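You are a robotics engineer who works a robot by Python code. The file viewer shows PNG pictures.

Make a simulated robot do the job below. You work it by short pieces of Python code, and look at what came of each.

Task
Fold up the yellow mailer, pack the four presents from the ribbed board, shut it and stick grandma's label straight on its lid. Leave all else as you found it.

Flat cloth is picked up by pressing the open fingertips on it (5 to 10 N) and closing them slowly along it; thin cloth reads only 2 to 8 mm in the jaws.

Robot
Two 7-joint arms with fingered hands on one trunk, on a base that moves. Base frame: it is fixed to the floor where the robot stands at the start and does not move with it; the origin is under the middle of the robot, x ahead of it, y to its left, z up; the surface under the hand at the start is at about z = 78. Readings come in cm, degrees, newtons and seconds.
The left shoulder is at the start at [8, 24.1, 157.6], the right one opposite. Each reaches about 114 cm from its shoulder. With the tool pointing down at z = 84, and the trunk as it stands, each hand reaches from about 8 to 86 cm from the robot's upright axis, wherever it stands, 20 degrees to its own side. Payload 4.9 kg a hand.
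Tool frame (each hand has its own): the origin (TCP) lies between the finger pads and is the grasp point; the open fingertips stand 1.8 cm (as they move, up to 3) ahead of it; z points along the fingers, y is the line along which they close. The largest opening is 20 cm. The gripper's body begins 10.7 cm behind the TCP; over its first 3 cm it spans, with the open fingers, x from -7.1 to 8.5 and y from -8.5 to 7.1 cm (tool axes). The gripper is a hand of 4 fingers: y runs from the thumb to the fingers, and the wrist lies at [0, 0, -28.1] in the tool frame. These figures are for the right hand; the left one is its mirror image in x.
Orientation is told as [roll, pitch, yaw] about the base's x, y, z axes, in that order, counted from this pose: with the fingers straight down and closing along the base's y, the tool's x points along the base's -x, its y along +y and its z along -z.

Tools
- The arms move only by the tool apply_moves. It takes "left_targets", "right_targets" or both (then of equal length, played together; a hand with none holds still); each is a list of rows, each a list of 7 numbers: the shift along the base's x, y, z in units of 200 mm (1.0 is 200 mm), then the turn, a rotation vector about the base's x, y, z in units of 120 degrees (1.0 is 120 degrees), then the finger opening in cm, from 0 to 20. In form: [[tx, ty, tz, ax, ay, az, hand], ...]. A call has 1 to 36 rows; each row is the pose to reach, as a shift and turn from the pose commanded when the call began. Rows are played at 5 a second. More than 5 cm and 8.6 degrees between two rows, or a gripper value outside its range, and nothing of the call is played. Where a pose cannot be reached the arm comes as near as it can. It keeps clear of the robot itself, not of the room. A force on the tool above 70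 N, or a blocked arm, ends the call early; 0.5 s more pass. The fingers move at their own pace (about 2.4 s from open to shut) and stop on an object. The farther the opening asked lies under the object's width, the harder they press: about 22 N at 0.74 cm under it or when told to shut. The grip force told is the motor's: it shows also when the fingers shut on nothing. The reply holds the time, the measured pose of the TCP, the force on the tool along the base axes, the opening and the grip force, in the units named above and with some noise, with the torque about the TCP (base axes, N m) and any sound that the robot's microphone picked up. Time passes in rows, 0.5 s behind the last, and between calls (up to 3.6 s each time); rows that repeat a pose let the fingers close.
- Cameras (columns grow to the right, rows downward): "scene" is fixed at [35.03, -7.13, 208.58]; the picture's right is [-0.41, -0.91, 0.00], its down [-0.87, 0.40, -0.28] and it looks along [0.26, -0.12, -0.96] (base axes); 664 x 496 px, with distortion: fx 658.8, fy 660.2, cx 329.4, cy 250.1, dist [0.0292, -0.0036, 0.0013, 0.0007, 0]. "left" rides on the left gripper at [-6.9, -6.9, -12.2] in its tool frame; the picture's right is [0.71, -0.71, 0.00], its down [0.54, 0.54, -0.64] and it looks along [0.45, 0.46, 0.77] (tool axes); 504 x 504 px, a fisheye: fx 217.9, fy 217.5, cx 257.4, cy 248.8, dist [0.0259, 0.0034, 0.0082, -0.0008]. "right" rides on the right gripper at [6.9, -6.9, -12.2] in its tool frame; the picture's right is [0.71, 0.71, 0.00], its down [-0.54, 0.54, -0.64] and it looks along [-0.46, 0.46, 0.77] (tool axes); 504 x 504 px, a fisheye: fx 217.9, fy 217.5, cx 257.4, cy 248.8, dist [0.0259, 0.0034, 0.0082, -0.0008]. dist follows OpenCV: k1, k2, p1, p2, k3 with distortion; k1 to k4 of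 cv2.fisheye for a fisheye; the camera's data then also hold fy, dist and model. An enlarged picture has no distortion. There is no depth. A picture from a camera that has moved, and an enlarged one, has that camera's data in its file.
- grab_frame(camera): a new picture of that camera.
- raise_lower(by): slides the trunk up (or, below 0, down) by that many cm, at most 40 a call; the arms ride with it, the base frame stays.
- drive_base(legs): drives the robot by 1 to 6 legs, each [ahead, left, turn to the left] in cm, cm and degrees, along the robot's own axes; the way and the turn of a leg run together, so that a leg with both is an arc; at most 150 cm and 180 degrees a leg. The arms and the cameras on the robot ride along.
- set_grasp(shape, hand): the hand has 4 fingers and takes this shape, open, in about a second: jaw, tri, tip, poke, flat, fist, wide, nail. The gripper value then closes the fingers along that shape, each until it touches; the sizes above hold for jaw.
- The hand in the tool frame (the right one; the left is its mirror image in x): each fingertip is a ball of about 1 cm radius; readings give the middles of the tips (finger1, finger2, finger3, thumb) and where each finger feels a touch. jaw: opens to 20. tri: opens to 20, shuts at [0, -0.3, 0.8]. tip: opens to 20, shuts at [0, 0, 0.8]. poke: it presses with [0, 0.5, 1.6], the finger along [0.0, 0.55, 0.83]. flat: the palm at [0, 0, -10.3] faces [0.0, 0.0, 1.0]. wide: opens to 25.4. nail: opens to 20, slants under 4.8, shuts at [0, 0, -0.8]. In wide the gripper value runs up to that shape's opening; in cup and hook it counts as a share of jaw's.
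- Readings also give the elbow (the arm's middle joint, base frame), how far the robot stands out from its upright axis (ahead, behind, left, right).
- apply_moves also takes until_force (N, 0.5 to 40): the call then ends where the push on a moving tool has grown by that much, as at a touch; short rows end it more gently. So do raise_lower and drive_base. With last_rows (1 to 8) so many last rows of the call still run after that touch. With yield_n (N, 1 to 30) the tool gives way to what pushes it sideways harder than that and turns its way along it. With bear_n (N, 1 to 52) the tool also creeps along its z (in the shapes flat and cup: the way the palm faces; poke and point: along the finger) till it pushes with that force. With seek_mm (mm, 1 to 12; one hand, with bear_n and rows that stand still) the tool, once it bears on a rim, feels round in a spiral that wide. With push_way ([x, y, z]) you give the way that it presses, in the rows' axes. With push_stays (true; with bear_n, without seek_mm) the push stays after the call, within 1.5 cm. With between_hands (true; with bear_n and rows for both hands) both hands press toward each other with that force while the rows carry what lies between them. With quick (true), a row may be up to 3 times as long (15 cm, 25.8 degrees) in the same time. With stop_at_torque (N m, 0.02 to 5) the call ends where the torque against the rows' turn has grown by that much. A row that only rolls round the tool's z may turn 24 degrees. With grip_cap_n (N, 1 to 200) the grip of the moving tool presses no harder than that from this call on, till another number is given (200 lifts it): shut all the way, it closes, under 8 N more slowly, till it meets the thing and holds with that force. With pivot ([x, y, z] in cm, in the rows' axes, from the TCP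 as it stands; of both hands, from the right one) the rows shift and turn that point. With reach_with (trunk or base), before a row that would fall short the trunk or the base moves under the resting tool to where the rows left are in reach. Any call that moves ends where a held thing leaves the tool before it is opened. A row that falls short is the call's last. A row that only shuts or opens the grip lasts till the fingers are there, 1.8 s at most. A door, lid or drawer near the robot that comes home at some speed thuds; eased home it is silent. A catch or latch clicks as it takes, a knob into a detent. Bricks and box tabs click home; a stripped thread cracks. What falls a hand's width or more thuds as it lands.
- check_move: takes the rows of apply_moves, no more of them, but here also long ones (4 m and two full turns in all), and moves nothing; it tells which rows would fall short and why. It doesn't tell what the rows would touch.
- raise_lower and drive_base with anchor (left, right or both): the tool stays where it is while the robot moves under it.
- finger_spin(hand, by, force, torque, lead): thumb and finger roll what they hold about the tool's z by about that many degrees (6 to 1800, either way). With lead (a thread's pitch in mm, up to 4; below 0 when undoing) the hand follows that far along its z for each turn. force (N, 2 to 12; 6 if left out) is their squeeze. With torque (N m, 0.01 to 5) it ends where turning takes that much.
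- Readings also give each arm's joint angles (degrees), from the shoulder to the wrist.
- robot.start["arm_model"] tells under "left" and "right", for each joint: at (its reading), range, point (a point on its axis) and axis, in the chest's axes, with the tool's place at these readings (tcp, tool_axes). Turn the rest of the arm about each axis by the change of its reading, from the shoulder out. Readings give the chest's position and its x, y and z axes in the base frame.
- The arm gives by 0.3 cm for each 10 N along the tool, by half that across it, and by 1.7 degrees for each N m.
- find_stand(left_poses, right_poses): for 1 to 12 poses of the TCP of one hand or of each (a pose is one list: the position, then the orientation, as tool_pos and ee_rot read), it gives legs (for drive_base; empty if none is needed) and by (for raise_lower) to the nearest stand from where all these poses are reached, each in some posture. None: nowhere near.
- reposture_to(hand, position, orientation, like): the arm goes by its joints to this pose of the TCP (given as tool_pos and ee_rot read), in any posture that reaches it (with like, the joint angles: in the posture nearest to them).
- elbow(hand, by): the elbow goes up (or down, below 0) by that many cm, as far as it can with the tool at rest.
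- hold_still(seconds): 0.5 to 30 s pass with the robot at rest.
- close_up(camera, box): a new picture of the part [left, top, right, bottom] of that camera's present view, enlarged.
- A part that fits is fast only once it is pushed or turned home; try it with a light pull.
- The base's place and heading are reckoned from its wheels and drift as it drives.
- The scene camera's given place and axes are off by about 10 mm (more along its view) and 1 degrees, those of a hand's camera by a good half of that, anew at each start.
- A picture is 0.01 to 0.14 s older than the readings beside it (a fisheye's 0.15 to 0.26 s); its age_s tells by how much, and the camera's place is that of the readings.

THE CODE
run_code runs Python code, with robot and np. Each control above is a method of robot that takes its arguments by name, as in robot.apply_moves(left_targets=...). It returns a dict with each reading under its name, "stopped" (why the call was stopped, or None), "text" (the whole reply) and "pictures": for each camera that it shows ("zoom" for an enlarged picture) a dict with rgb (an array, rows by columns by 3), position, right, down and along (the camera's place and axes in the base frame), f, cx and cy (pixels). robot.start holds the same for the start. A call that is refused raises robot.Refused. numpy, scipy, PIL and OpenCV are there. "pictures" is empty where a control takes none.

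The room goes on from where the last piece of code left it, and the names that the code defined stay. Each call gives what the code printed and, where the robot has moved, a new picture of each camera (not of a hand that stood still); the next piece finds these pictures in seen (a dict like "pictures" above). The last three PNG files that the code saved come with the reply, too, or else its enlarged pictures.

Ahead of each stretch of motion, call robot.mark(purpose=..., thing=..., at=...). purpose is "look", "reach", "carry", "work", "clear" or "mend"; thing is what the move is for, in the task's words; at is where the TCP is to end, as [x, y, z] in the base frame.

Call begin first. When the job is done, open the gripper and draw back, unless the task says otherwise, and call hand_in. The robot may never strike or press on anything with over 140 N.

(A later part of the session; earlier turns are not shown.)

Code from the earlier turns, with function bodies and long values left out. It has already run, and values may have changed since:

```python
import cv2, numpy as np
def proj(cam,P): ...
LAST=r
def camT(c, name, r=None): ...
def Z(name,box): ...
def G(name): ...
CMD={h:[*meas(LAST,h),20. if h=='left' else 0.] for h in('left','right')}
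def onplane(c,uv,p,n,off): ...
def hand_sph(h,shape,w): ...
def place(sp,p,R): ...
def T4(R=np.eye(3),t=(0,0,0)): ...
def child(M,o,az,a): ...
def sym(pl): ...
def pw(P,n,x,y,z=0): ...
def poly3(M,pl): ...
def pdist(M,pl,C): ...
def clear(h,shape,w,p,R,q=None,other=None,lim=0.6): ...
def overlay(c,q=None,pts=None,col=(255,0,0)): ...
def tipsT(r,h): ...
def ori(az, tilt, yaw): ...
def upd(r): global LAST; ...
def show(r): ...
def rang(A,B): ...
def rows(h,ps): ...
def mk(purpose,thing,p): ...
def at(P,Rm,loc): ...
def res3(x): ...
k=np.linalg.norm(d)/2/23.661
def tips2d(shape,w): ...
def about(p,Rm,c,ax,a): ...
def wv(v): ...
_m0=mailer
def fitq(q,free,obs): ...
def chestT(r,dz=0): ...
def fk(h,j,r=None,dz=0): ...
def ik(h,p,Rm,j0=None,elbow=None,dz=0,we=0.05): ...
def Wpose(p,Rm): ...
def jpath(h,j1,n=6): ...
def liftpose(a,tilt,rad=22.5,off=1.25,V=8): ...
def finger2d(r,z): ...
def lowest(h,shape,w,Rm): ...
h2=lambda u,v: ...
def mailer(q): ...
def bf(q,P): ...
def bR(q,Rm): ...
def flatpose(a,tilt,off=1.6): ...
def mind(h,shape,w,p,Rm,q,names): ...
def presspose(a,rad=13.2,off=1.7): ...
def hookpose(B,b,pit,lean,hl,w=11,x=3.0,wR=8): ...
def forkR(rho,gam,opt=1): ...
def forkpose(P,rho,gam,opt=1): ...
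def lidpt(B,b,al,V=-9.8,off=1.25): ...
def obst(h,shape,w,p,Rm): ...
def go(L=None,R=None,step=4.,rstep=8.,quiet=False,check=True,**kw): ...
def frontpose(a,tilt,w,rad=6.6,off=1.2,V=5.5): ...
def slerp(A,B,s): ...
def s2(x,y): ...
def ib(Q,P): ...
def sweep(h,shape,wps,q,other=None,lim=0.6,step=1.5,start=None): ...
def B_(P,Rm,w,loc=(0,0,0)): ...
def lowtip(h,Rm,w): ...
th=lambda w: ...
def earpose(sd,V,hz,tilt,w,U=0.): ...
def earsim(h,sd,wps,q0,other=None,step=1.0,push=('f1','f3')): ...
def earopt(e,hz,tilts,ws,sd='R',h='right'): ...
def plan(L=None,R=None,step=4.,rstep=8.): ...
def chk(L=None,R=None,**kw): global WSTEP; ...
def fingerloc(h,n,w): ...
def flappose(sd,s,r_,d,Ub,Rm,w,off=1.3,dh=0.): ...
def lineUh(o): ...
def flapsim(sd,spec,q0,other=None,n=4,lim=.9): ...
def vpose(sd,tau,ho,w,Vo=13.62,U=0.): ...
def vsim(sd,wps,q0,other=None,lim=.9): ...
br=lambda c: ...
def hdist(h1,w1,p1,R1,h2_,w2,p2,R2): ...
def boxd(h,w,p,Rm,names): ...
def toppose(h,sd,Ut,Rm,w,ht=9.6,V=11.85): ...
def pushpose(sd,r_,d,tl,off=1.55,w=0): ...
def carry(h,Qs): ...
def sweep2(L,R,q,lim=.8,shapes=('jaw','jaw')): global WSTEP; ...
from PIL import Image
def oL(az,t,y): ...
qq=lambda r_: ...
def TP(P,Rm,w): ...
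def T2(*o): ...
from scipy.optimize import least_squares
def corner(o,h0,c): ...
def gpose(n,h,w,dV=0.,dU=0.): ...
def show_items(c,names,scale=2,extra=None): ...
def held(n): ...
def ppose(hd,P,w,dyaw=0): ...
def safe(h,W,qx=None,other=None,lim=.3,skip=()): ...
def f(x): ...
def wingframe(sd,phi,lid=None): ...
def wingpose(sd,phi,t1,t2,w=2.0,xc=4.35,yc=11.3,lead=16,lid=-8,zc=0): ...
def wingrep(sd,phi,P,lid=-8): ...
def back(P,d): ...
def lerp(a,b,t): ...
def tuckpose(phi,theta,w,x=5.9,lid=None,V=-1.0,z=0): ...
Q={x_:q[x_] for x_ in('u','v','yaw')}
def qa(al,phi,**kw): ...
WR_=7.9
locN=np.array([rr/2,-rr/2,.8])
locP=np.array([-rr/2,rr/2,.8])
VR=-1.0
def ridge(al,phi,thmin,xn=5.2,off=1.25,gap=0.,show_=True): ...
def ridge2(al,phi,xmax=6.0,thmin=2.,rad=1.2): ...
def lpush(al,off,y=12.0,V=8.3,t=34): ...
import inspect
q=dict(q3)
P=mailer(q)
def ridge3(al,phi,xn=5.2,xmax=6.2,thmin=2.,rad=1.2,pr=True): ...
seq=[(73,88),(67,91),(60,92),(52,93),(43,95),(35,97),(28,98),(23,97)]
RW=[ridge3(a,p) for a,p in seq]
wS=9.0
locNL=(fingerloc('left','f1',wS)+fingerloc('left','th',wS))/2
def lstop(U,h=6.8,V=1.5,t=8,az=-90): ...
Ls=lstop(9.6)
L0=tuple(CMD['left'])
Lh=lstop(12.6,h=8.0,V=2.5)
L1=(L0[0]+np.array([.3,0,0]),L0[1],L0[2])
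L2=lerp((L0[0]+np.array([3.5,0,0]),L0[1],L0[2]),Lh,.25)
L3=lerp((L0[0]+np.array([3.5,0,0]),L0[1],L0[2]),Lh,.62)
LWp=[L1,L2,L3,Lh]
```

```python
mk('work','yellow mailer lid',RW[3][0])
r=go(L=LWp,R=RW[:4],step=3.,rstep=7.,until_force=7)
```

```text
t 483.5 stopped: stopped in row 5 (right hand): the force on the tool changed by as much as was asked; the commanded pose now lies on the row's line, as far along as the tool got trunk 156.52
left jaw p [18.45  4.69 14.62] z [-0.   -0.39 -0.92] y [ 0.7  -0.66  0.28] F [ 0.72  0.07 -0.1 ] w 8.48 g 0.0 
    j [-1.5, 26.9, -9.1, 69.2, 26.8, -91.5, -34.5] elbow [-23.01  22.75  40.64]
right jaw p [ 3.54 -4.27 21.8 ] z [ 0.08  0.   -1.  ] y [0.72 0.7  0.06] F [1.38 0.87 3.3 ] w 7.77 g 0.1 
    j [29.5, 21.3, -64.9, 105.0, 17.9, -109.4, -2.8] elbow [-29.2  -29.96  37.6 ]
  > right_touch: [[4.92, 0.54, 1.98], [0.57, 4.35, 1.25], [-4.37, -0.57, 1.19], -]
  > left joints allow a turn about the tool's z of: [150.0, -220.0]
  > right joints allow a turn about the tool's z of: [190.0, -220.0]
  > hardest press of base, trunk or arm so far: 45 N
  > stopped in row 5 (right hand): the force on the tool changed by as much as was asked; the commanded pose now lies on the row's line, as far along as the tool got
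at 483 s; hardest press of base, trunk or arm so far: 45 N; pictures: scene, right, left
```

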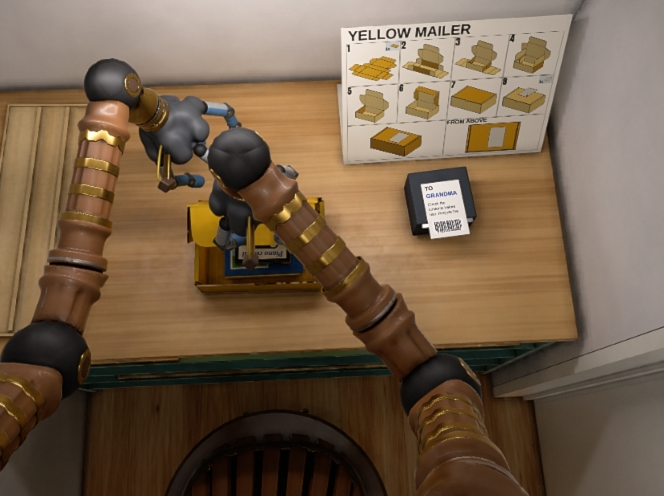

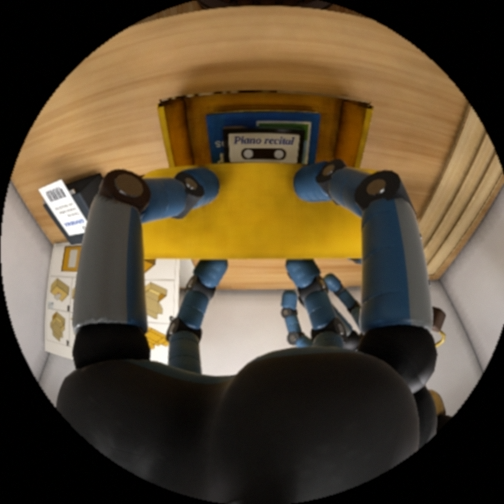

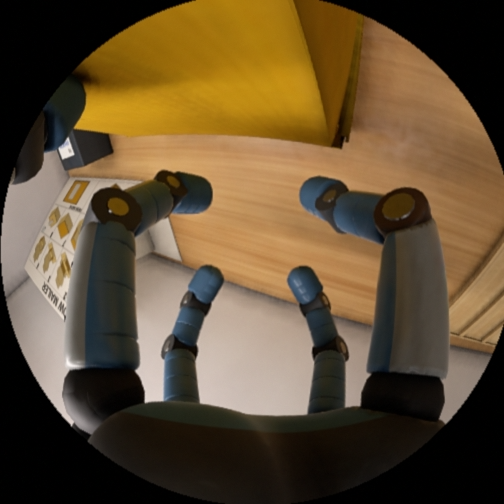

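```python
zl=Z('left',[260,0,420,160]); zs=Z('scene',[170,170,350,310]); zr=Z('right',[130,80,250,200])
Image.fromarray(zl['rgb']).resize((900,900)).save('a.png')
I=Image.fromarray(zs['rgb']); print(I.size); I.resize((I.size[0]*3//2,I.size[1]*3//2)).save('b.png')
Image.fromarray(zr['rgb']).resize((900,900)).save('c.png')
print([ib(Q,t).round(2) for t in tipsT(LAST,'right')])
```

```text
(664, 498)
[array([-3.5 ,  2.29, 20.66]), array([ 3.59,  2.28, 21.18]), array([ 3.56, -4.6 , 21.13]), array([-3.36, -4.68, 20.76])]
at 483 s; hardest press of base, trunk or arm so far: 45 N; pictures: a.png, b.png, c.png
```

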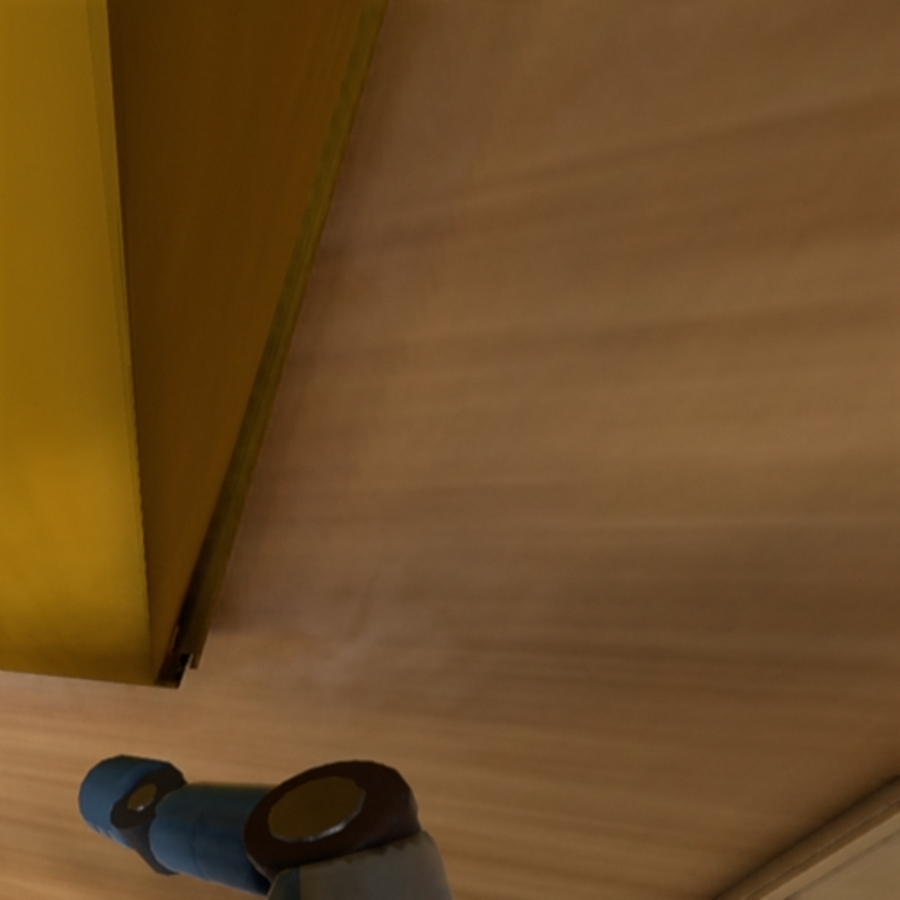

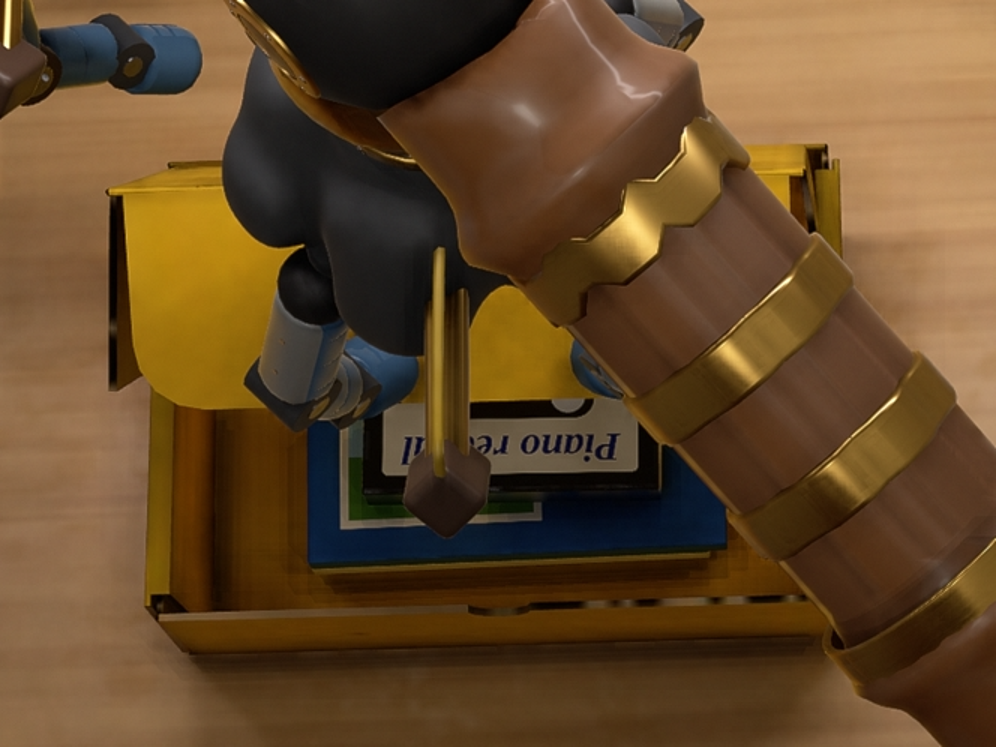

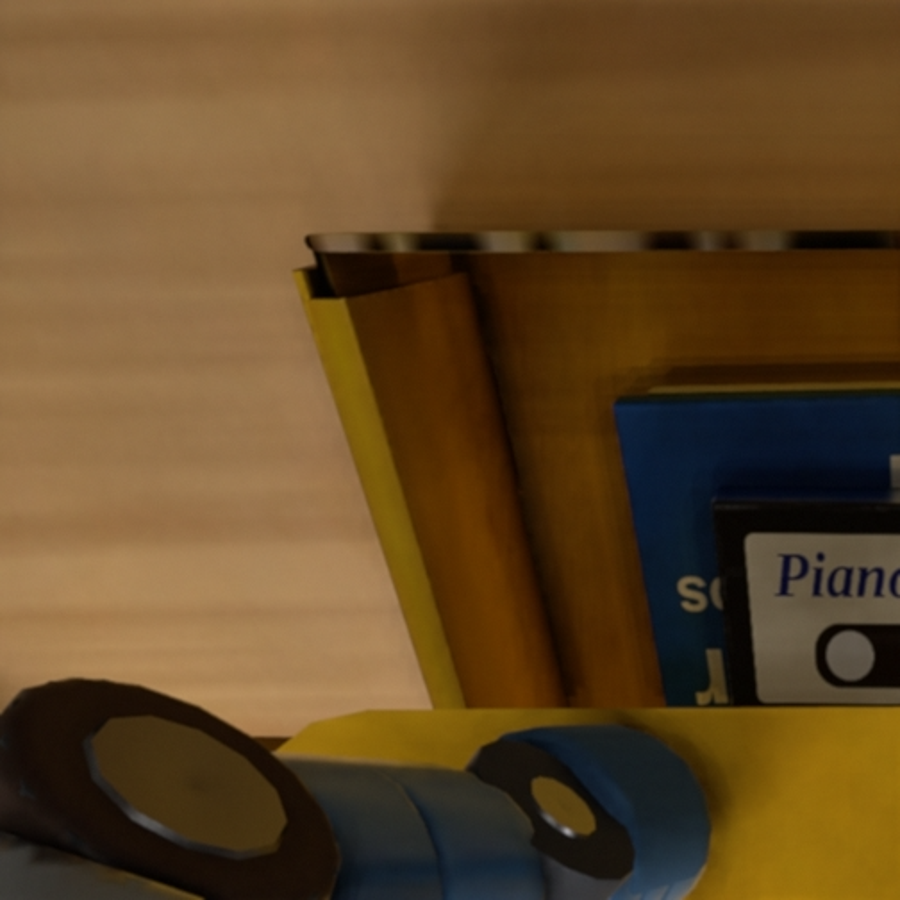

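```python
z1=Z('scene',[300,185,340,225]); z2=Z('scene',[180,190,230,260])
Image.fromarray(z1['rgb']).resize((900,900)).save('a.png')
overlay(z1,qa(64,91)).resize((900,900)).save('b.png')
I=overlay(zs,qa(64,91)); I.resize((I.size[0]*3//2,I.size[1]*3//2)).save('c.png')
```

```text
at 483 s; hardest press of base, trunk or arm so far: 45 N; pictures: a.png, b.png, c.png
```

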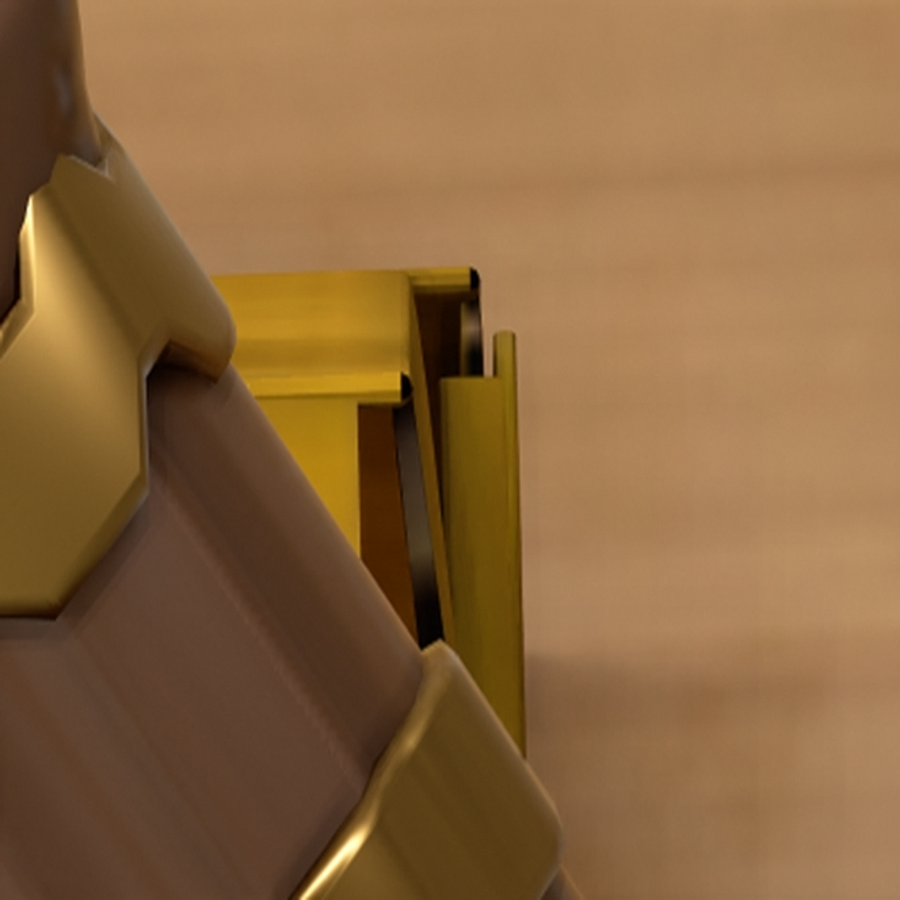

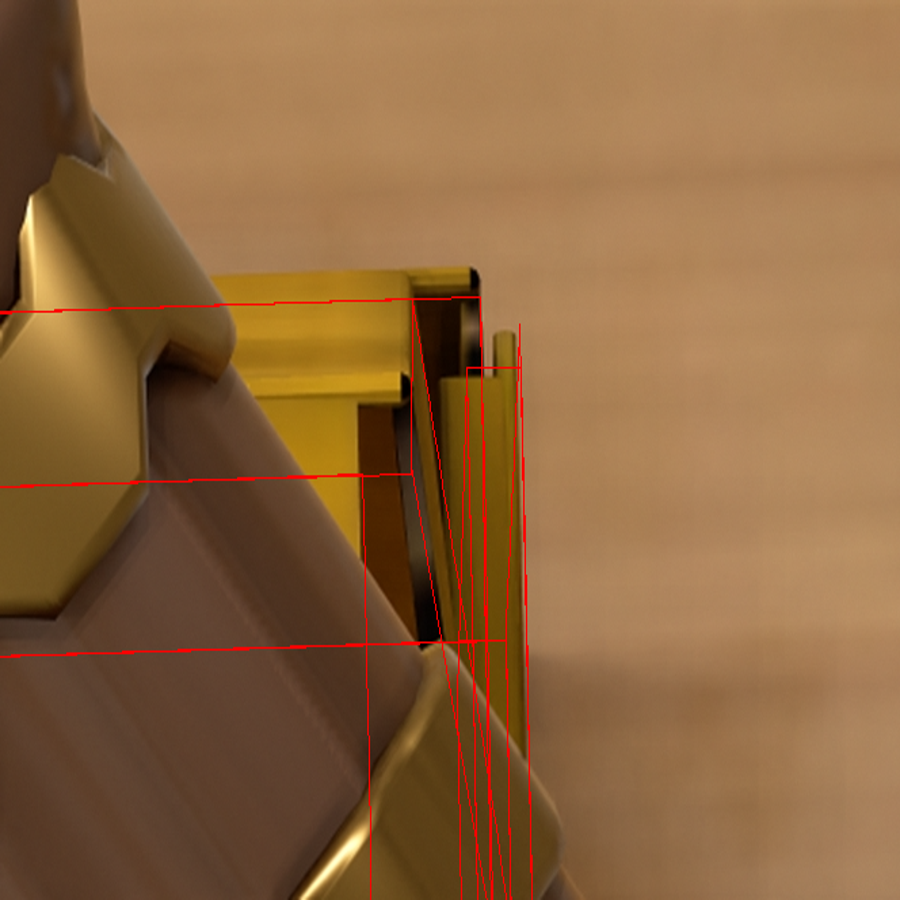

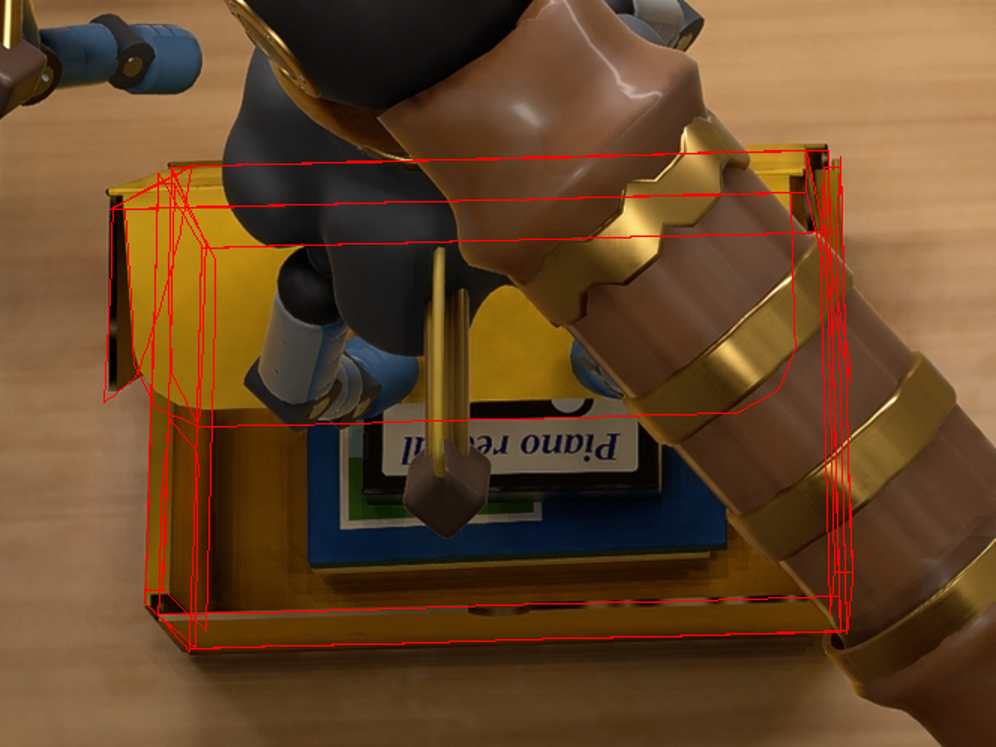

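```python
zc=Z('right',[170,130,350,310])
print(zc['rgb'].shape,z1['rgb'].shape)
s1=z1['rgb'].shape[1]/900
obs=[(zs,('lid',15.6,11.4),np.array([109,191])/1.5),(zs,('tuck',7.3,8.9),np.array([205,408])/1.5),(zs,('B',7.87,12.2),np.array([169,165])/1.5),
(z1,('B',7.87,-12.2),np.array([474,279])*s1),(z1,('lid',15.6,-11.4),np.array([405,386])*s1),(z1,('sR',7.97,-8.15),np.array([506,333])*s1)]
qq=fitq(qa(66,91),['B','lid','tuck'],obs[:5]); print(180-qq['B']-qq['lid'])
overlay(zc,qq).resize((900,900)).save('a.png')
```

```text
(504, 504, 3) (498, 664, 3)
{'B': 91.72, 'lid': 22.94, 'tuck': 111.82} rms 7.5
65.3358791556446
at 483 s; hardest press of base, trunk or arm so far: 45 N; pictures: a.png
```

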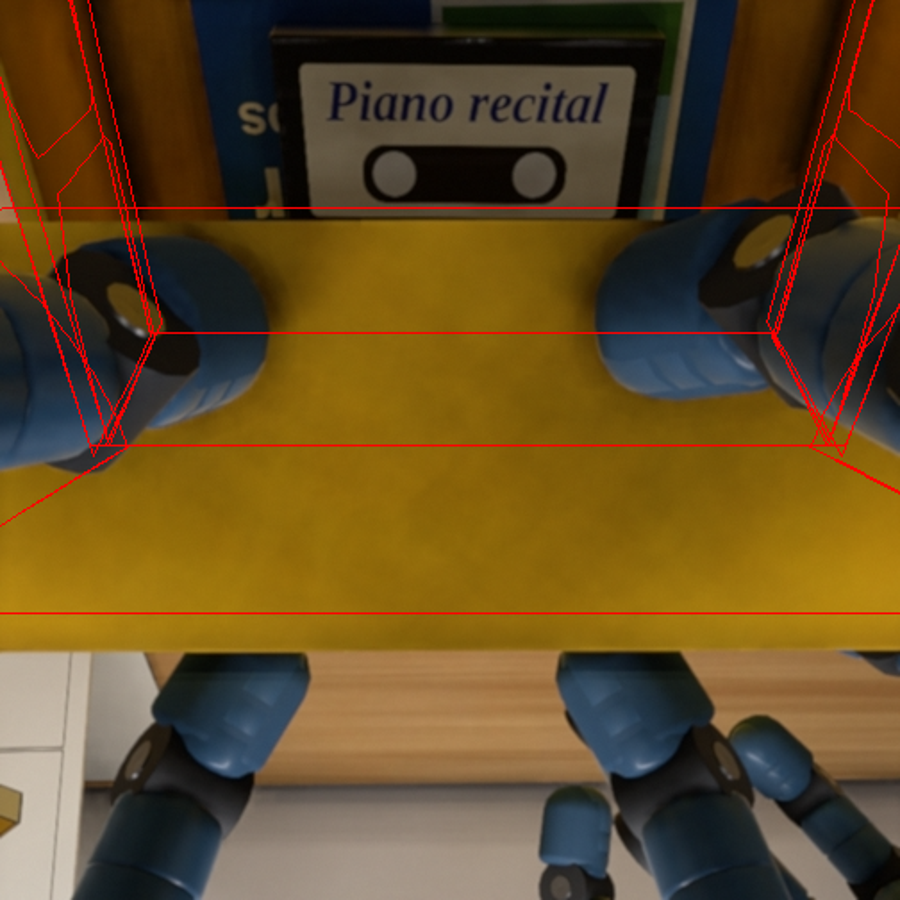

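```python
def fitl(q,free,obs,lines=()):
    # lines: (cam,(panel,x,y),row) : only the picture row counts
    def f(x):
        qq={**q,**dict(zip(free,x))}; P=mailer(qq)
        return np.concatenate([proj(c,pw(P,n,a*k,b*k))-uv for c,(n,a,b),uv in obs]+[[(proj(c,pw(P,n,a*k,b*k,z))[1]-v)*.5] for c,(n,a,b,z),v in lines]+[1e-3*(x-[q.get(n,0) for n in free])])
    s=least_squares(f,[q.get(n,0.) for n in free]); qq={**q,**dict(zip(free,s.x))}
    print({n:round(float(v),2) for n,v in zip(free,s.x)},'alpha %.1f'%(180-qq['B']-qq['lid']),'res',s.fun[:-len(free)].round(1)); return qq
sc=np.array([664/900,498/900])
obs=[(zs,('lid',15.6,11.4),np.array([109,191])/1.5),(zs,('tuck',7.3,8.9),np.array([205,408])/1.5),(zs,('B',7.87,12.2),np.array([169,165])/1.5),
(z1,('B',7.87,-12.2),np.array([474,279])*sc),(z1,('lid',15.6,-11.4),np.array([405,386])*sc)]
qq=fitl(qa(66,91),['B','lid','tuck'],obs,[(zc,('tuck',7.3,0,-.09),220*.56),(zc,('tuck',0,0,-.09),650*.56)])
P=mailer(qq); 
for t in tipsT(LAST,'right'):
    print([((t-P[n][0][:3,3])@P[n][0][:3,:3]).round(2) for n in('lid','tuck')])
```

```text
{'B': 85.76, 'lid': 28.39, 'tuck': 95.02} alpha 65.9 res [ 0.1 -1.  -3.3 -1.8  1.3 -1.7  4.8  0.3  3.4  1.4  2.2  0.5]
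[array([16.59,  2.29,  5.75]), array([ 5.62,  2.29, -1.67])]
[array([14.16,  2.28, -0.93]), array([-0.82,  2.28,  1.34])]
[array([14.13, -4.6 , -0.89]), array([-0.77, -4.6 ,  1.37])]
[array([16.62, -4.68,  5.59]), array([ 5.46, -4.68, -1.69])]
at 483 s; hardest press of base, trunk or arm so far: 45 N; pictures: none, as the robot has not moved
```

```python
q['B']=86.0
def ridge3(al,phi,xn=5.2,xmax=6.2,thmin=2.,rad=.95,noff=1.36,pr=True):
    P=mailer(qa(al,phi)); M=P['lid'][0]; Lk=15.6*k
    def D(xn,th):
        N=ib(Q,pw(P,'tuck',xn,0,-noff)); N[1]=VR; W_=B_(N,ori(0,th,-45),WR_,locN); L_=(W_[0]+W_[1]@locP-M[:3,3])@M[:3,:3]
        ex=max(L_[0]-Lk-.09,0); ez=-L_[2]-.09
        d=np.hypot(ex,ez) if ez>0 else (ex if ex>0 else ez)
        return d-rad+.09,W_,L_,N
    th=thmin
    while D(xn,th)[0]>0 and xn<xmax: xn+=.02
    while D(xn,th)[0]<0 and th<80: th+=.2
    d,W_,L_,N=D(xn,th)
    if pr: print(al,phi,'xn %.2f th %.1f d %.2f'%(xn,th,d),'P',L_[[0,2]].round(2),'N',N.round(1),'tip',ib(Q,pw(P,'tuck',7.3*k,0))[[0,2]].round(2),[s for s in clear('right','jaw',WR_,W_[0],W_[1],qa(al,phi),None,.2) if 'tip' not in s])
    return W_
ridge3(66,92.5,xn=5.5); print(ib(Q,CMD['right'][0]+CMD['right'][1]@locN))
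seq=[(59,92),(52,92),(44,93)]
RW=[ridge3(a,p,xn=5.4) for a,p in seq]
Ls=lstop(9.85,h=7.3,V=2.0,t=5); Lh=lstop(12.2,h=8.6,V=3.0,t=9)
Lm=lerp(tuple(CMD['left']),Lh,.55)
LWp=[Lm,Lh,Ls]
sweep2(LWp,RW,[qa(a,p) for a,p in seq],lim=1.0); chk(L=LWp,R=RW)
C,rr=place(hand_sph('left','jaw',wS)[0],Ls[0],Ls[1]); nm=hand_sph('left','jaw',wS)[1]
for c,n in zip(C,nm):
    if n in('f12','f1tip','th2','thtip'): b=ib(Q,c); print(n,b.round(2),np.hypot(b[0]-8.55,max(b[2]-7.9,0)).round(2))
```

```text
66 92.5 xn 5.50 th 2.4 d 0.00 P [13.96 -0.95] N [-3.3 -1.  20.7] tip [-4.23 18.75] []
[-3.39 -1.2  20.64]
59 92 xn 5.40 th 7.0 d 0.00 P [13.74 -0.95] N [-4.7 -1.  19.3] tip [-5.49 17.17] []
52 92 xn 5.40 th 14.0 d 0.00 P [13.74 -0.95] N [-6.  -1.  17.6] tip [-6.52 15.39] []
44 93 xn 5.40 th 22.4 d 0.00 P [13.69 -0.95] N [-7.2 -1.  15.4] tip [-7.32 13.15] []
0 ['R:lid/f2tip -0.1', 'R:tuck/f1tip 0.3', 'L:hand cam/f21 1.8']
1 ['L:hand cam/f21 1.6', 'R:lid/f2tip -0.1', 'R:tuck/f1tip 0.3']
2 ['L:hand cam/f22 1.9', 'R:lid/f2tip -0.1', 'R:tuck/f1tip 0.3', 'L:B/th2 -0.1', 'L:lid/th2 -0.1']
every row is in reach
f12 [ 9.23 -2.23 10.66] 2.84
f12 [ 9.44 -2.11  9.66] 1.97
f12 [ 9.65 -1.99  8.63] 1.32
f1tip [ 9.85 -1.87  7.64] 1.3
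th2 [9.23 6.75 9.87] 2.09
th2 [9.44 6.46 8.91] 1.34
th2 [9.65 6.16 7.92] 1.1
thtip [9.85 5.87 6.96] 1.3
at 483 s; hardest press of base, trunk or arm so far: 45 N; pictures: scene
```

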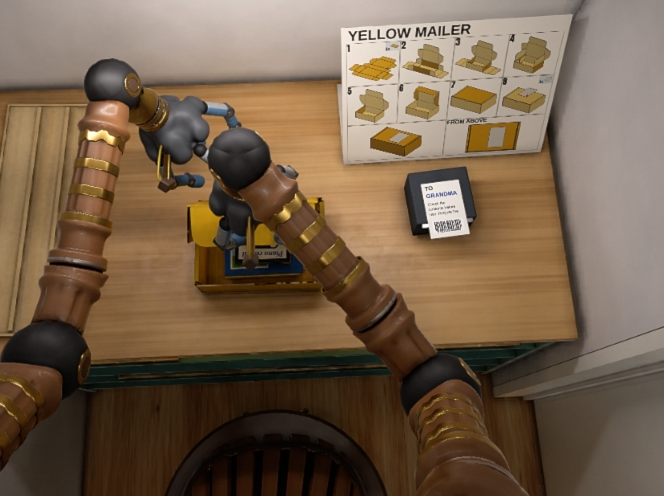

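```python
mk('work','yellow mailer lid',RW[-1][0])
r=go(L=LWp,R=RW,step=3.,rstep=7.,until_force=12)
print([ib(Q,t).round(2) for t in tipsT(LAST,'right')])
```

```text
t 488.0 stopped: None trunk 156.51
left jaw p [17.16 -1.35  7.9 ] z [-0.   -0.09 -1.  ] y [ 0.69 -0.72  0.06] F [-0.35  0.08 -0.5 ] w 8.86 g 0.2 
    j [-11.1, 31.7, -16.3, 55.9, 13.1, -84.5, -21.9] elbow [-20.46  17.41  42.6 ]
right jaw p [-0.64 -3.85 17.62] z [ 0.38 -0.01 -0.92] y [0.67 0.69 0.27] F [-1.74  1.14  2.1 ] w 7.9 g 0.0 
    j [43.9, -13.7, -64.5, 114.6, -19.6, -86.5, -28.7] elbow [-50.52 -15.54  34.73]
  > right_touch: [-, [0.57, 4.34, 1.11], -, [-0.67, -5.18, 1.93]]
  > left joints allow a turn about the tool's z of: [160.0, -210.0]
  > right joints allow a turn about the tool's z of: [110.0, -150.0]
  > hardest press of base, trunk or arm so far: 45 N
[array([-6.97,  2.65, 15.62]), array([-0.6 ,  2.63, 18.22]), array([-0.66, -4.32, 18.18]), array([-7.1 , -4.32, 15.59])]
at 488 s; hardest press of base, trunk or arm so far: 45 N; pictures: scene, right, left
```

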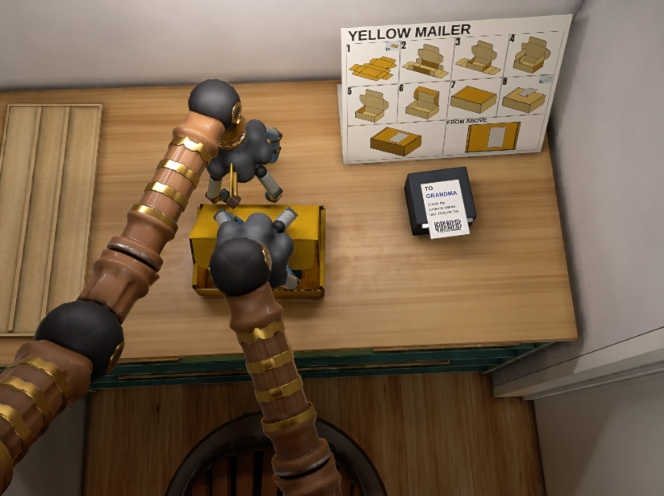

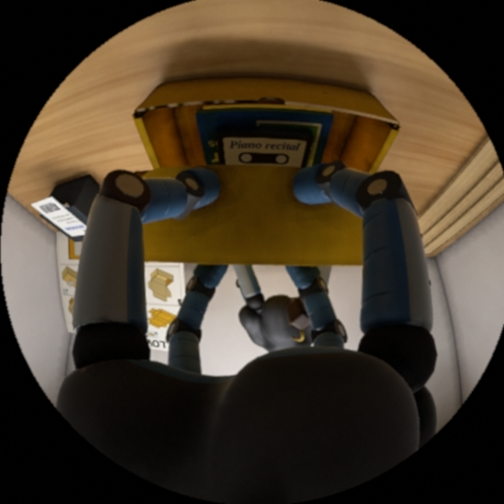

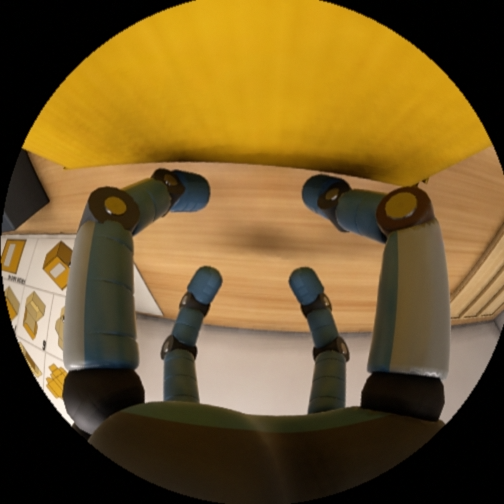

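```python
zs=Z('scene',[170,185,350,320]); zr=Z('right',[110,50,410,290]); 
I=overlay(zs,qa(44,93)); I.resize((996,747)).save('a.png'); Image.fromarray(zs['rgb']).resize((996,747)).save('b.png')
print(zr['rgb'].shape)
overlay(zr,qa(44,93)).resize((1008,1008)).save('c.png')
```

```text
(504, 504, 3)
at 488 s; hardest press of base, trunk or arm so far: 45 N; pictures: a.png, b.png, c.png
```

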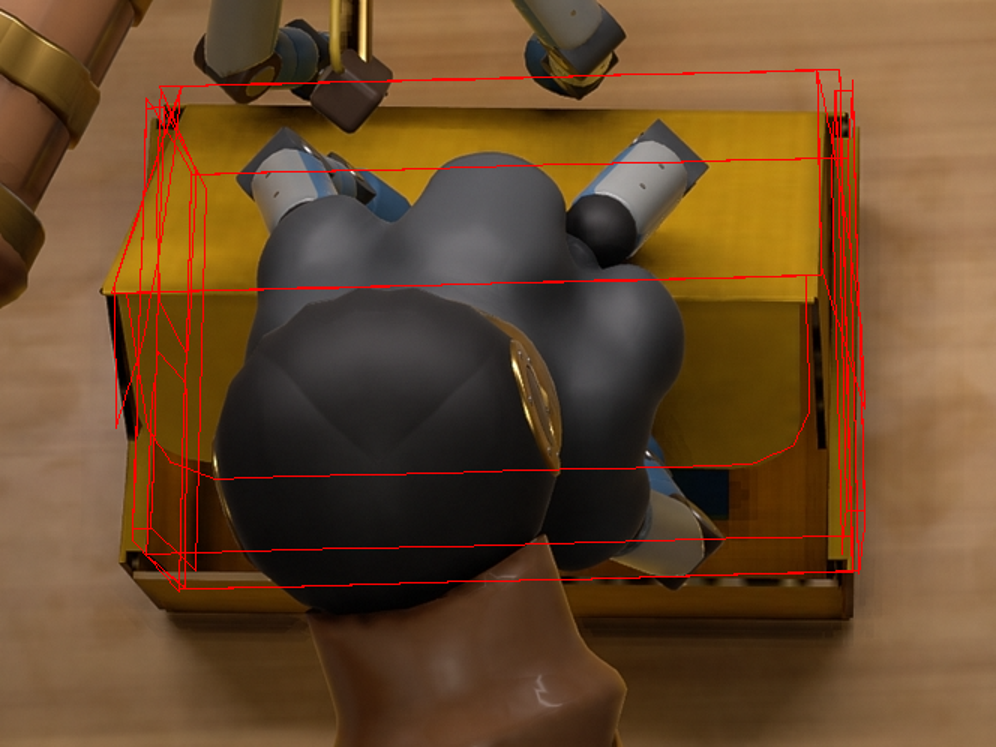

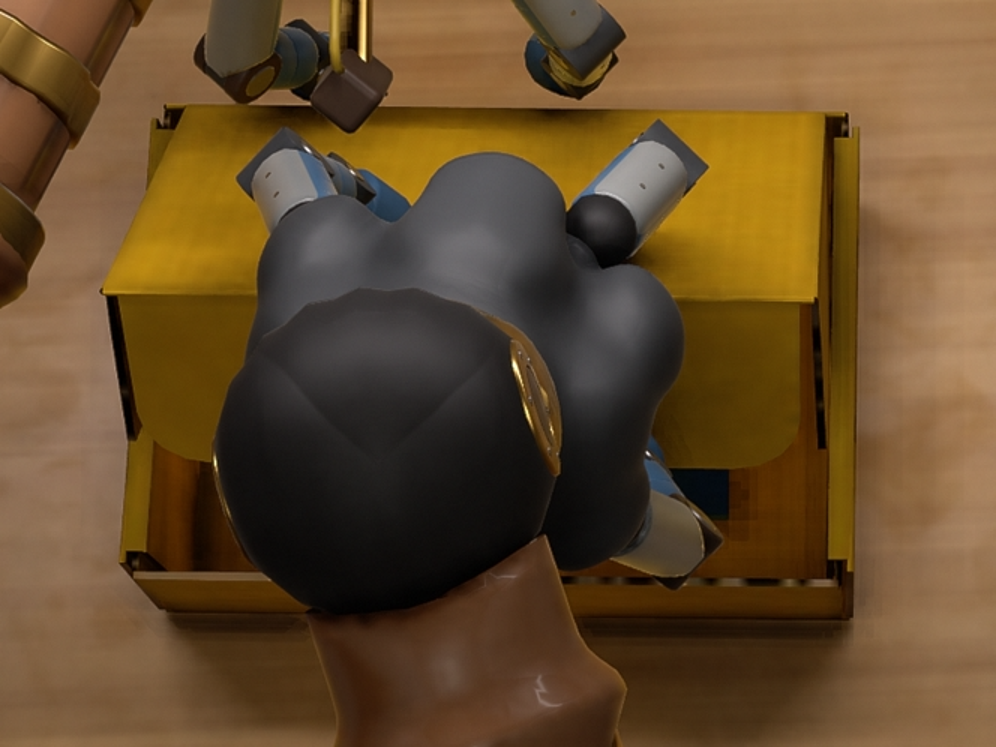

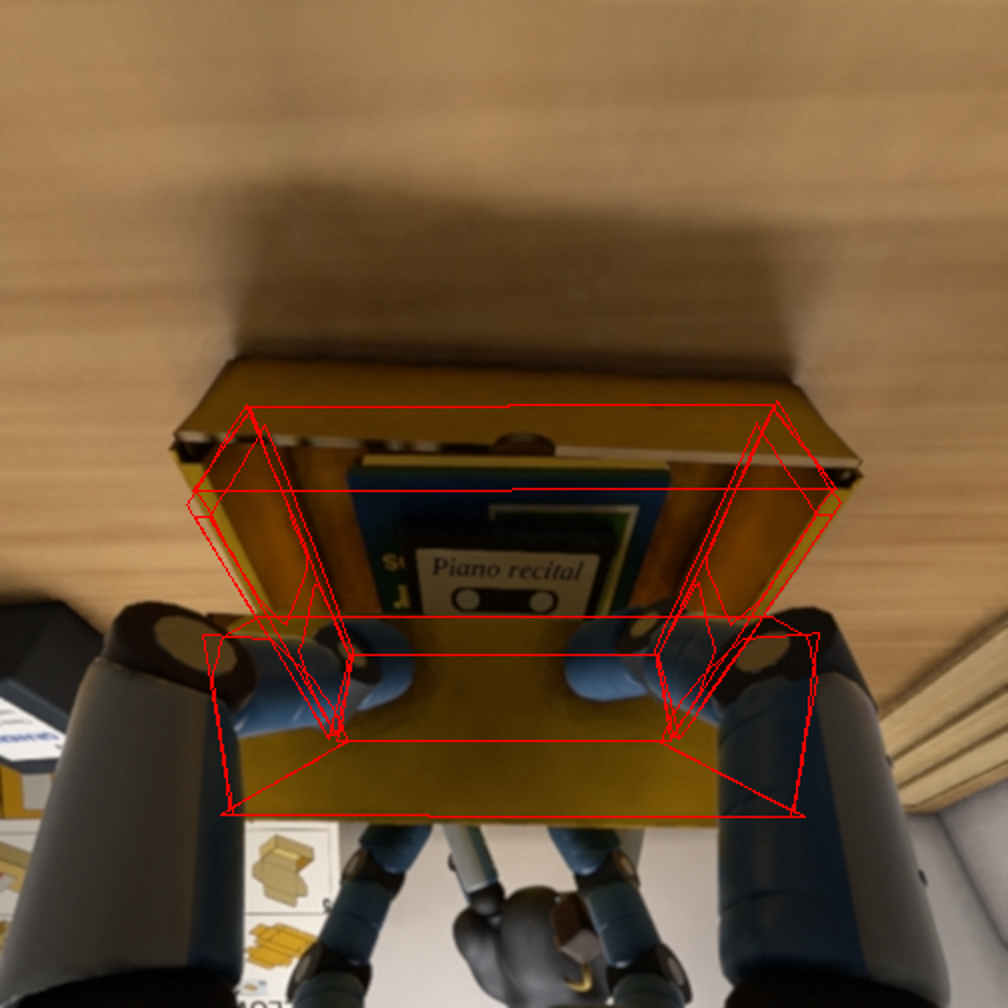

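```python
sc=np.array([664/996,498/747])
obs=[(zs,('lid',15.6,11.4),np.array([103,293])*sc),(zs,('lid',15.6,-11.4),np.array([816,301])*sc),(zs,('B',7.87,12.2),np.array([165,106])*sc),(zs,('B',7.87,-12.2),np.array([846,115])*sc),
(zs,('F',7.87,-12.2),np.array([134,575])*sc),(zs,('F',7.87,12.2),np.array([843,583])*sc),(zs,('F',0,-12.2),np.array([166,611])*sc),(zs,('F',0,12.2),np.array([845,618])*sc),(zs,('tuck',7.3,-8.9),np.array([742,468])*sc),
(zr,('F',7.87,12.2),np.array([176,437])/2),(zr,('F',7.87,-12.2),np.array([860,463])/2),(zr,('F',0,12.2),np.array([236,360])/2),(zr,('F',0,-12.2),np.array([792,381])/2)]
qq=fitl(qa(45,95),['u','v','yaw','B','F','lid','tuck'],obs,[(zr,('tuck',7.3,0,-.09),614/2),(zr,('tuck',0,0,-.09),825/2)])
P=mailer(qq)
for t in tipsT(LAST,'right'):
    print([((t-P[n][0][:3,3])@P[n][0][:3,:3]).round(2) for n in('lid','tuck')])
print(ib(qq,pw(P,'tuck',7.3*k,0)),ib(qq,pw(P,'F',7.87*k,0)))
print([ib(qq,t).round(2) for t in tipsT(LAST,'left')])
```

```text
{'u': 2.22, 'v': -2.96, 'yaw': -3.11, 'B': 85.41, 'F': 86.38, 'lid': 47.52, 'tuck': 104.49} alpha 47.1 res [-0.1  0.3  0.1  0.1  0.3  0.5  0.7 -0.7 -0.9  0.7 -1.5  0.4  5.9  0.4
 -1.8  0.4 -0.2  0.2 -0.4  1.3  1.8  1.5  3.  -1.1 -1.2  0.1  1.5 -0.1]
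[array([15.45,  2.34,  5.25]), array([ 5.07,  2.34, -1.34])]
[array([13.02,  2.55, -1.2 ]), array([-0.56,  2.55,  2.62])]
[array([12.86, -4.39, -1.32]), array([-0.63, -4.39,  2.81])]
[array([15.34, -4.63,  5.16]), array([ 5.02, -4.63, -1.22])]
[-5.81 -0.   13.08] [-8.45 -0.    7.85]
[array([11.18, -1.64,  7.42]), array([18.83, -1.29,  7.36]), array([18.54,  6.32,  6.73]), array([10.78,  6.12,  6.71])]
at 488 s; hardest press of base, trunk or arm so far: 45 N; pictures: none, as the robot has not moved
```

```python
q=dict(qq); Q={n:qq[n] for n in('u','v','yaw')}
def ridge4(al,phi,th,rad=1.18,noff=1.3,V=-.8,pr=True):
    P=mailer(qa(al,phi)); M=P['lid'][0]
    def D(xn):
        N=ib(Q,pw(P,'tuck',xn,0,-noff)); N[1]=V; W_=B_(N,ori(0,th,-45),WR_,locN); L_=(W_[0]+W_[1]@locP-M[:3,3])@M[:3,:3]
        return -L_[2]-rad,W_,L_,N
    xn=0.
    while D(xn)[0]>0 and xn<6.5: xn+=.02
    d,W_,L_,N=D(xn)
    if pr: print(al,phi,'xn %.2f th %.1f d %.2f'%(xn,th,d),'P',L_[[0,2]].round(2),'N',N.round(1),'tip',ib(Q,pw(P,'tuck',7.3*k,0))[[0,2]].round(2),[s for s in clear('right','jaw',WR_,W_[0],W_[1],qa(al,phi),None,.3) if 'tip' not in s or s[0]=='F'])
    return W_
ridge4(47,104.4,22.4); print(ib(Q,CMD['right'][0]+CMD['right'][1]@locN))
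seq=[(40,102),(33,101),(27,100)]
RW=[ridge4(a,p,22.4) for a,p in seq]
ridge4(21,98,22.4);ridge4(18,96,22.4)
Ls=lstop(9.75,h=7.3,V=1.5,t=3)
LWp=[lerp(tuple(CMD['left']),Ls,.8),Ls,Ls]
sweep2(LWp,RW,[qa(a,p) for a,p in seq],lim=.8); chk(L=LWp,R=RW)
print([l for l in LAST['text'].split('\n') if 'stands' in l or 'robot x' in l])
```

```text
47 104.4 xn 5.22 th 22.4 d -0.01 P [12.92 -1.17] N [-5.8 -0.8 15.5] tip [-5.82 13.07] []
[-5.71 -1.16 15.48]
40 102 xn 4.86 th 22.4 d -0.00 P [12.44 -1.18] N [-6.7 -0.8 14.1] tip [-6.62 11.41] []
33 101 xn 4.42 th 22.4 d -0.00 P [11.88 -1.18] N [-7.2 -0.8 12.7] tip [-7.05  9.58] []
27 100 xn 3.98 th 22.4 d -0.01 P [11.45 -1.17] N [-7.6 -0.8 11.4] tip [-7.27  7.97] []
21 98 xn 3.50 th 22.4 d -0.02 P [11.13 -1.16] N [-7.9 -0.8 10.3] tip [-7.44  6.37] []
18 96 xn 3.24 th 22.4 d -0.00 P [11.04 -1.18] N [-8.  -0.8  9.7] tip [-7.58  5.58] []
0 ['L:B/th2 -0.1', 'L:lid/th2 -0.1', 'L:hand cam/f22 1.6', 'R:tuck/thtip 0.1', 'R:lid/f2tip 0.1']
1 ['L:B/th2 -0.2', 'L:lid/th2 -0.3', 'L:hand cam/f21 2.0', 'R:tuck/f1tip 0.2', 'R:lid/f2tip 0.1']
2 ['L:B/th2 -0.2', 'L:lid/th2 -0.3', 'L:hand cam/f21 2.7', 'R:lid/f2tip 0.1', 'R:tuck/f1tip 0.2']
every row is in reach
['robot x, y, heading: [21.14, 13.27, -21.5]', 'stands out: [79.8, 30.0, 33.3, 35.1]']
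at 488 s; hardest press of base, trunk or arm so far: 45 N; pictures: scene
```

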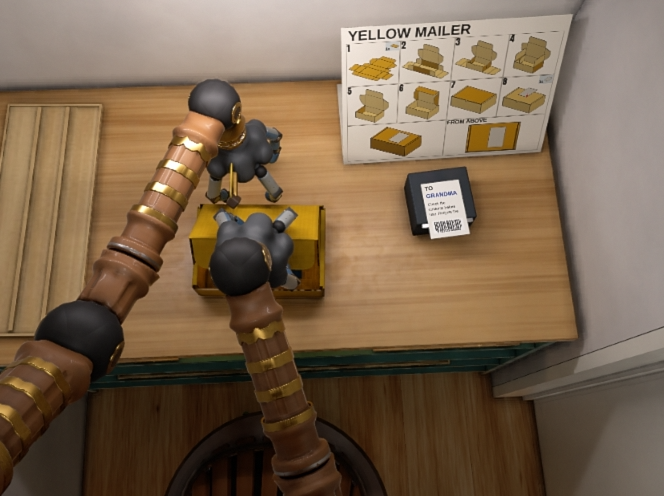

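```python
seq=[(40,102),(33,101),(27,100),(20,98)]
RW=[ridge4(a,p,22.4,pr=False) for a,p in seq]
LWp=[lerp(tuple(CMD['left']),Ls,.8),Ls,Ls,Ls]
mk('work','yellow mailer lid',RW[-1][0])
r=go(L=LWp,R=RW,step=3.,rstep=7.,until_force=9)
print([ib(Q,t).round(2) for t in tipsT(LAST,'right')])
```

```text
t 491.4 stopped: None trunk 156.53
left jaw p [15.95 -2.08  8.15] z [-0.   -0.05 -1.  ] y [ 0.67 -0.74  0.03] F [ 2.28 -0.06  1.4 ] w 8.9 g 0.1 
    j [-11.9, 30.9, -17.6, 57.8, 11.5, -86.3, -21.5] elbow [-21.14  17.21  42.34]
right jaw p [-2.9  -3.48 12.31] z [ 0.39 -0.02 -0.92] y [0.69 0.67 0.27] F [-3.05 -0.45  2.  ] w 7.79 g 0.1 
    j [31.7, -15.6, -52.8, 110.2, -20.4, -78.9, -24.4] elbow [-53.37 -16.4   34.98]
  > left_touch: [[-6.77, -0.67, 0.31], -, -, -]
  > right_touch: [[4.92, 0.6, 1.98], [0.55, 4.77, 1.85], -, -]
  > left joints allow a turn about the tool's z of: [160.0, -200.0]
  > right joints allow a turn about the tool's z of: [0.0, -160.0]
  > hardest press of base, trunk or arm so far: 45 N
[array([-7.9 ,  2.7 , 10.11]), array([-1.6 ,  2.67, 12.92]), array([-1.57, -4.22, 12.88]), array([-7.99, -4.3 , 10.25])]
at 491 s; hardest press of base, trunk or arm so far: 45 N; pictures: scene, right, left
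```

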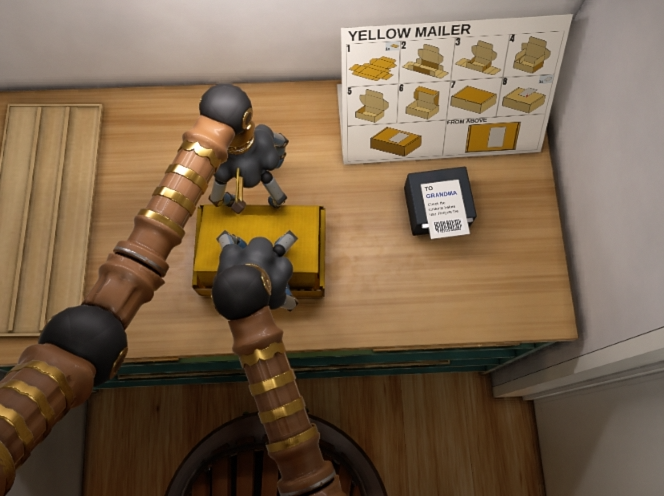

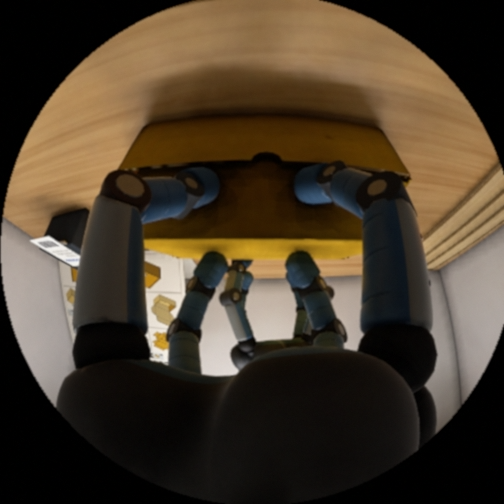

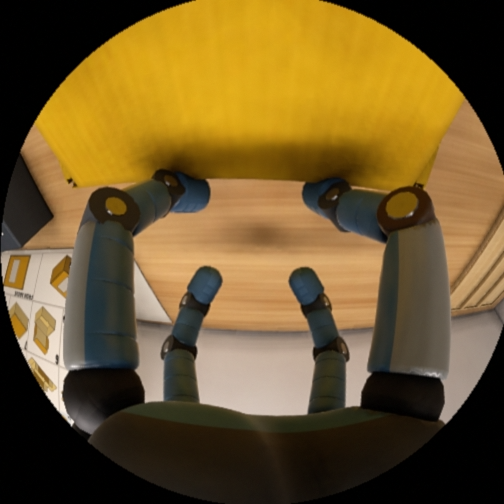

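```python
def ppose(al,x,th,V=-.8,rad=1.25):
    P=mailer(qa(al,85)); c=ib(Q,pw(P,'lid',x,0,-rad)); c[1]=V; return B_(c,ori(0,th,-45),WR_,locP)
M=mailer(qa(20,98))['lid'][0]; print(((CMD['right'][0]+CMD['right'][1]@locP)-M[:3,3])@M[:3,:3])
seq=[(17,11.2,13),(11,11.6,3),(4,12,0),(-4,12.2,0)]
RW=[ppose(*s) for s in seq]
sweep('right','jaw',RW,[qa(s[0],88) for s in seq],('left','jaw',wS,CMD['left'][0],CMD['left'][1]),lim=.8); chk(R=RW)
mk('work','yellow mailer lid',RW[-1][0])
r=go(R=RW,step=2.,rstep=6.,until_force=11)
print([ib(Q,t).round(2) for t in tipsT(LAST,'right')])
```

```text
[11.17 -0.76 -1.23]
0 [-3.2 -3.5 12.3] 7.9 ['lid/f2tip 0.2', 'tuck/f1tip 0.3']
1 [-3.9 -3.4 11.9] 7.9 ['lid/f2tip 0.2', 'hand f20/cam 2.7']
2 [-4.6 -3.4 10.8] 7.9 ['lid/f2tip 0.2']
3 [-5.  -3.4  9.1] 7.9 ['lid/f2tip 0.2']
every row is in reach
t 494.2 stopped: stopped in row 6 (right hand): the force on the tool changed by as much as was asked; the commanded pose now lies on the row's line, as far along as the tool got trunk 156.54
left jaw p [15.93 -2.1   8.06] z [-0.   -0.05 -1.  ] y [ 0.67 -0.74  0.03] F [0.1  1.11 0.4 ] w 8.99 g 0.0 
    j [-11.9, 30.6, -17.7, 58.3, 11.3, -86.4, -21.5] elbow [-21.28  17.12  42.01]
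right jaw p [-4.84 -3.38  9.63] z [ 0. -0. -1.] y [0.75 0.66 0.  ] F [ 1.48 -0.49  3.  ] w 7.81 g 0.1 
    j [33.4, 2.4, -62.2, 100.2, 2.0, -101.0, -12.2] elbow [-41.58 -23.36  34.17]
  > right_touch: [-, [-0.59, 4.86, 1.88], [-4.87, 0.61, 1.96], -]
  > right joints allow a turn about the tool's z of: [180.0, -230.0]
  > hardest press of base, trunk or arm so far: 45 N
  > stopped in row 6 (right hand): the force on the tool changed by as much as was asked; the commanded pose now lies on the row's line, as far along as the tool got
[array([-10.38,   2.7 ,   8.79]), array([-3.41,  2.64,  8.89]), array([-3.62, -4.29,  8.82]), array([-10.57,  -4.25,   8.85])]
at 494 s; hardest press of base, trunk or arm so far: 45 N; pictures: scene, right
```

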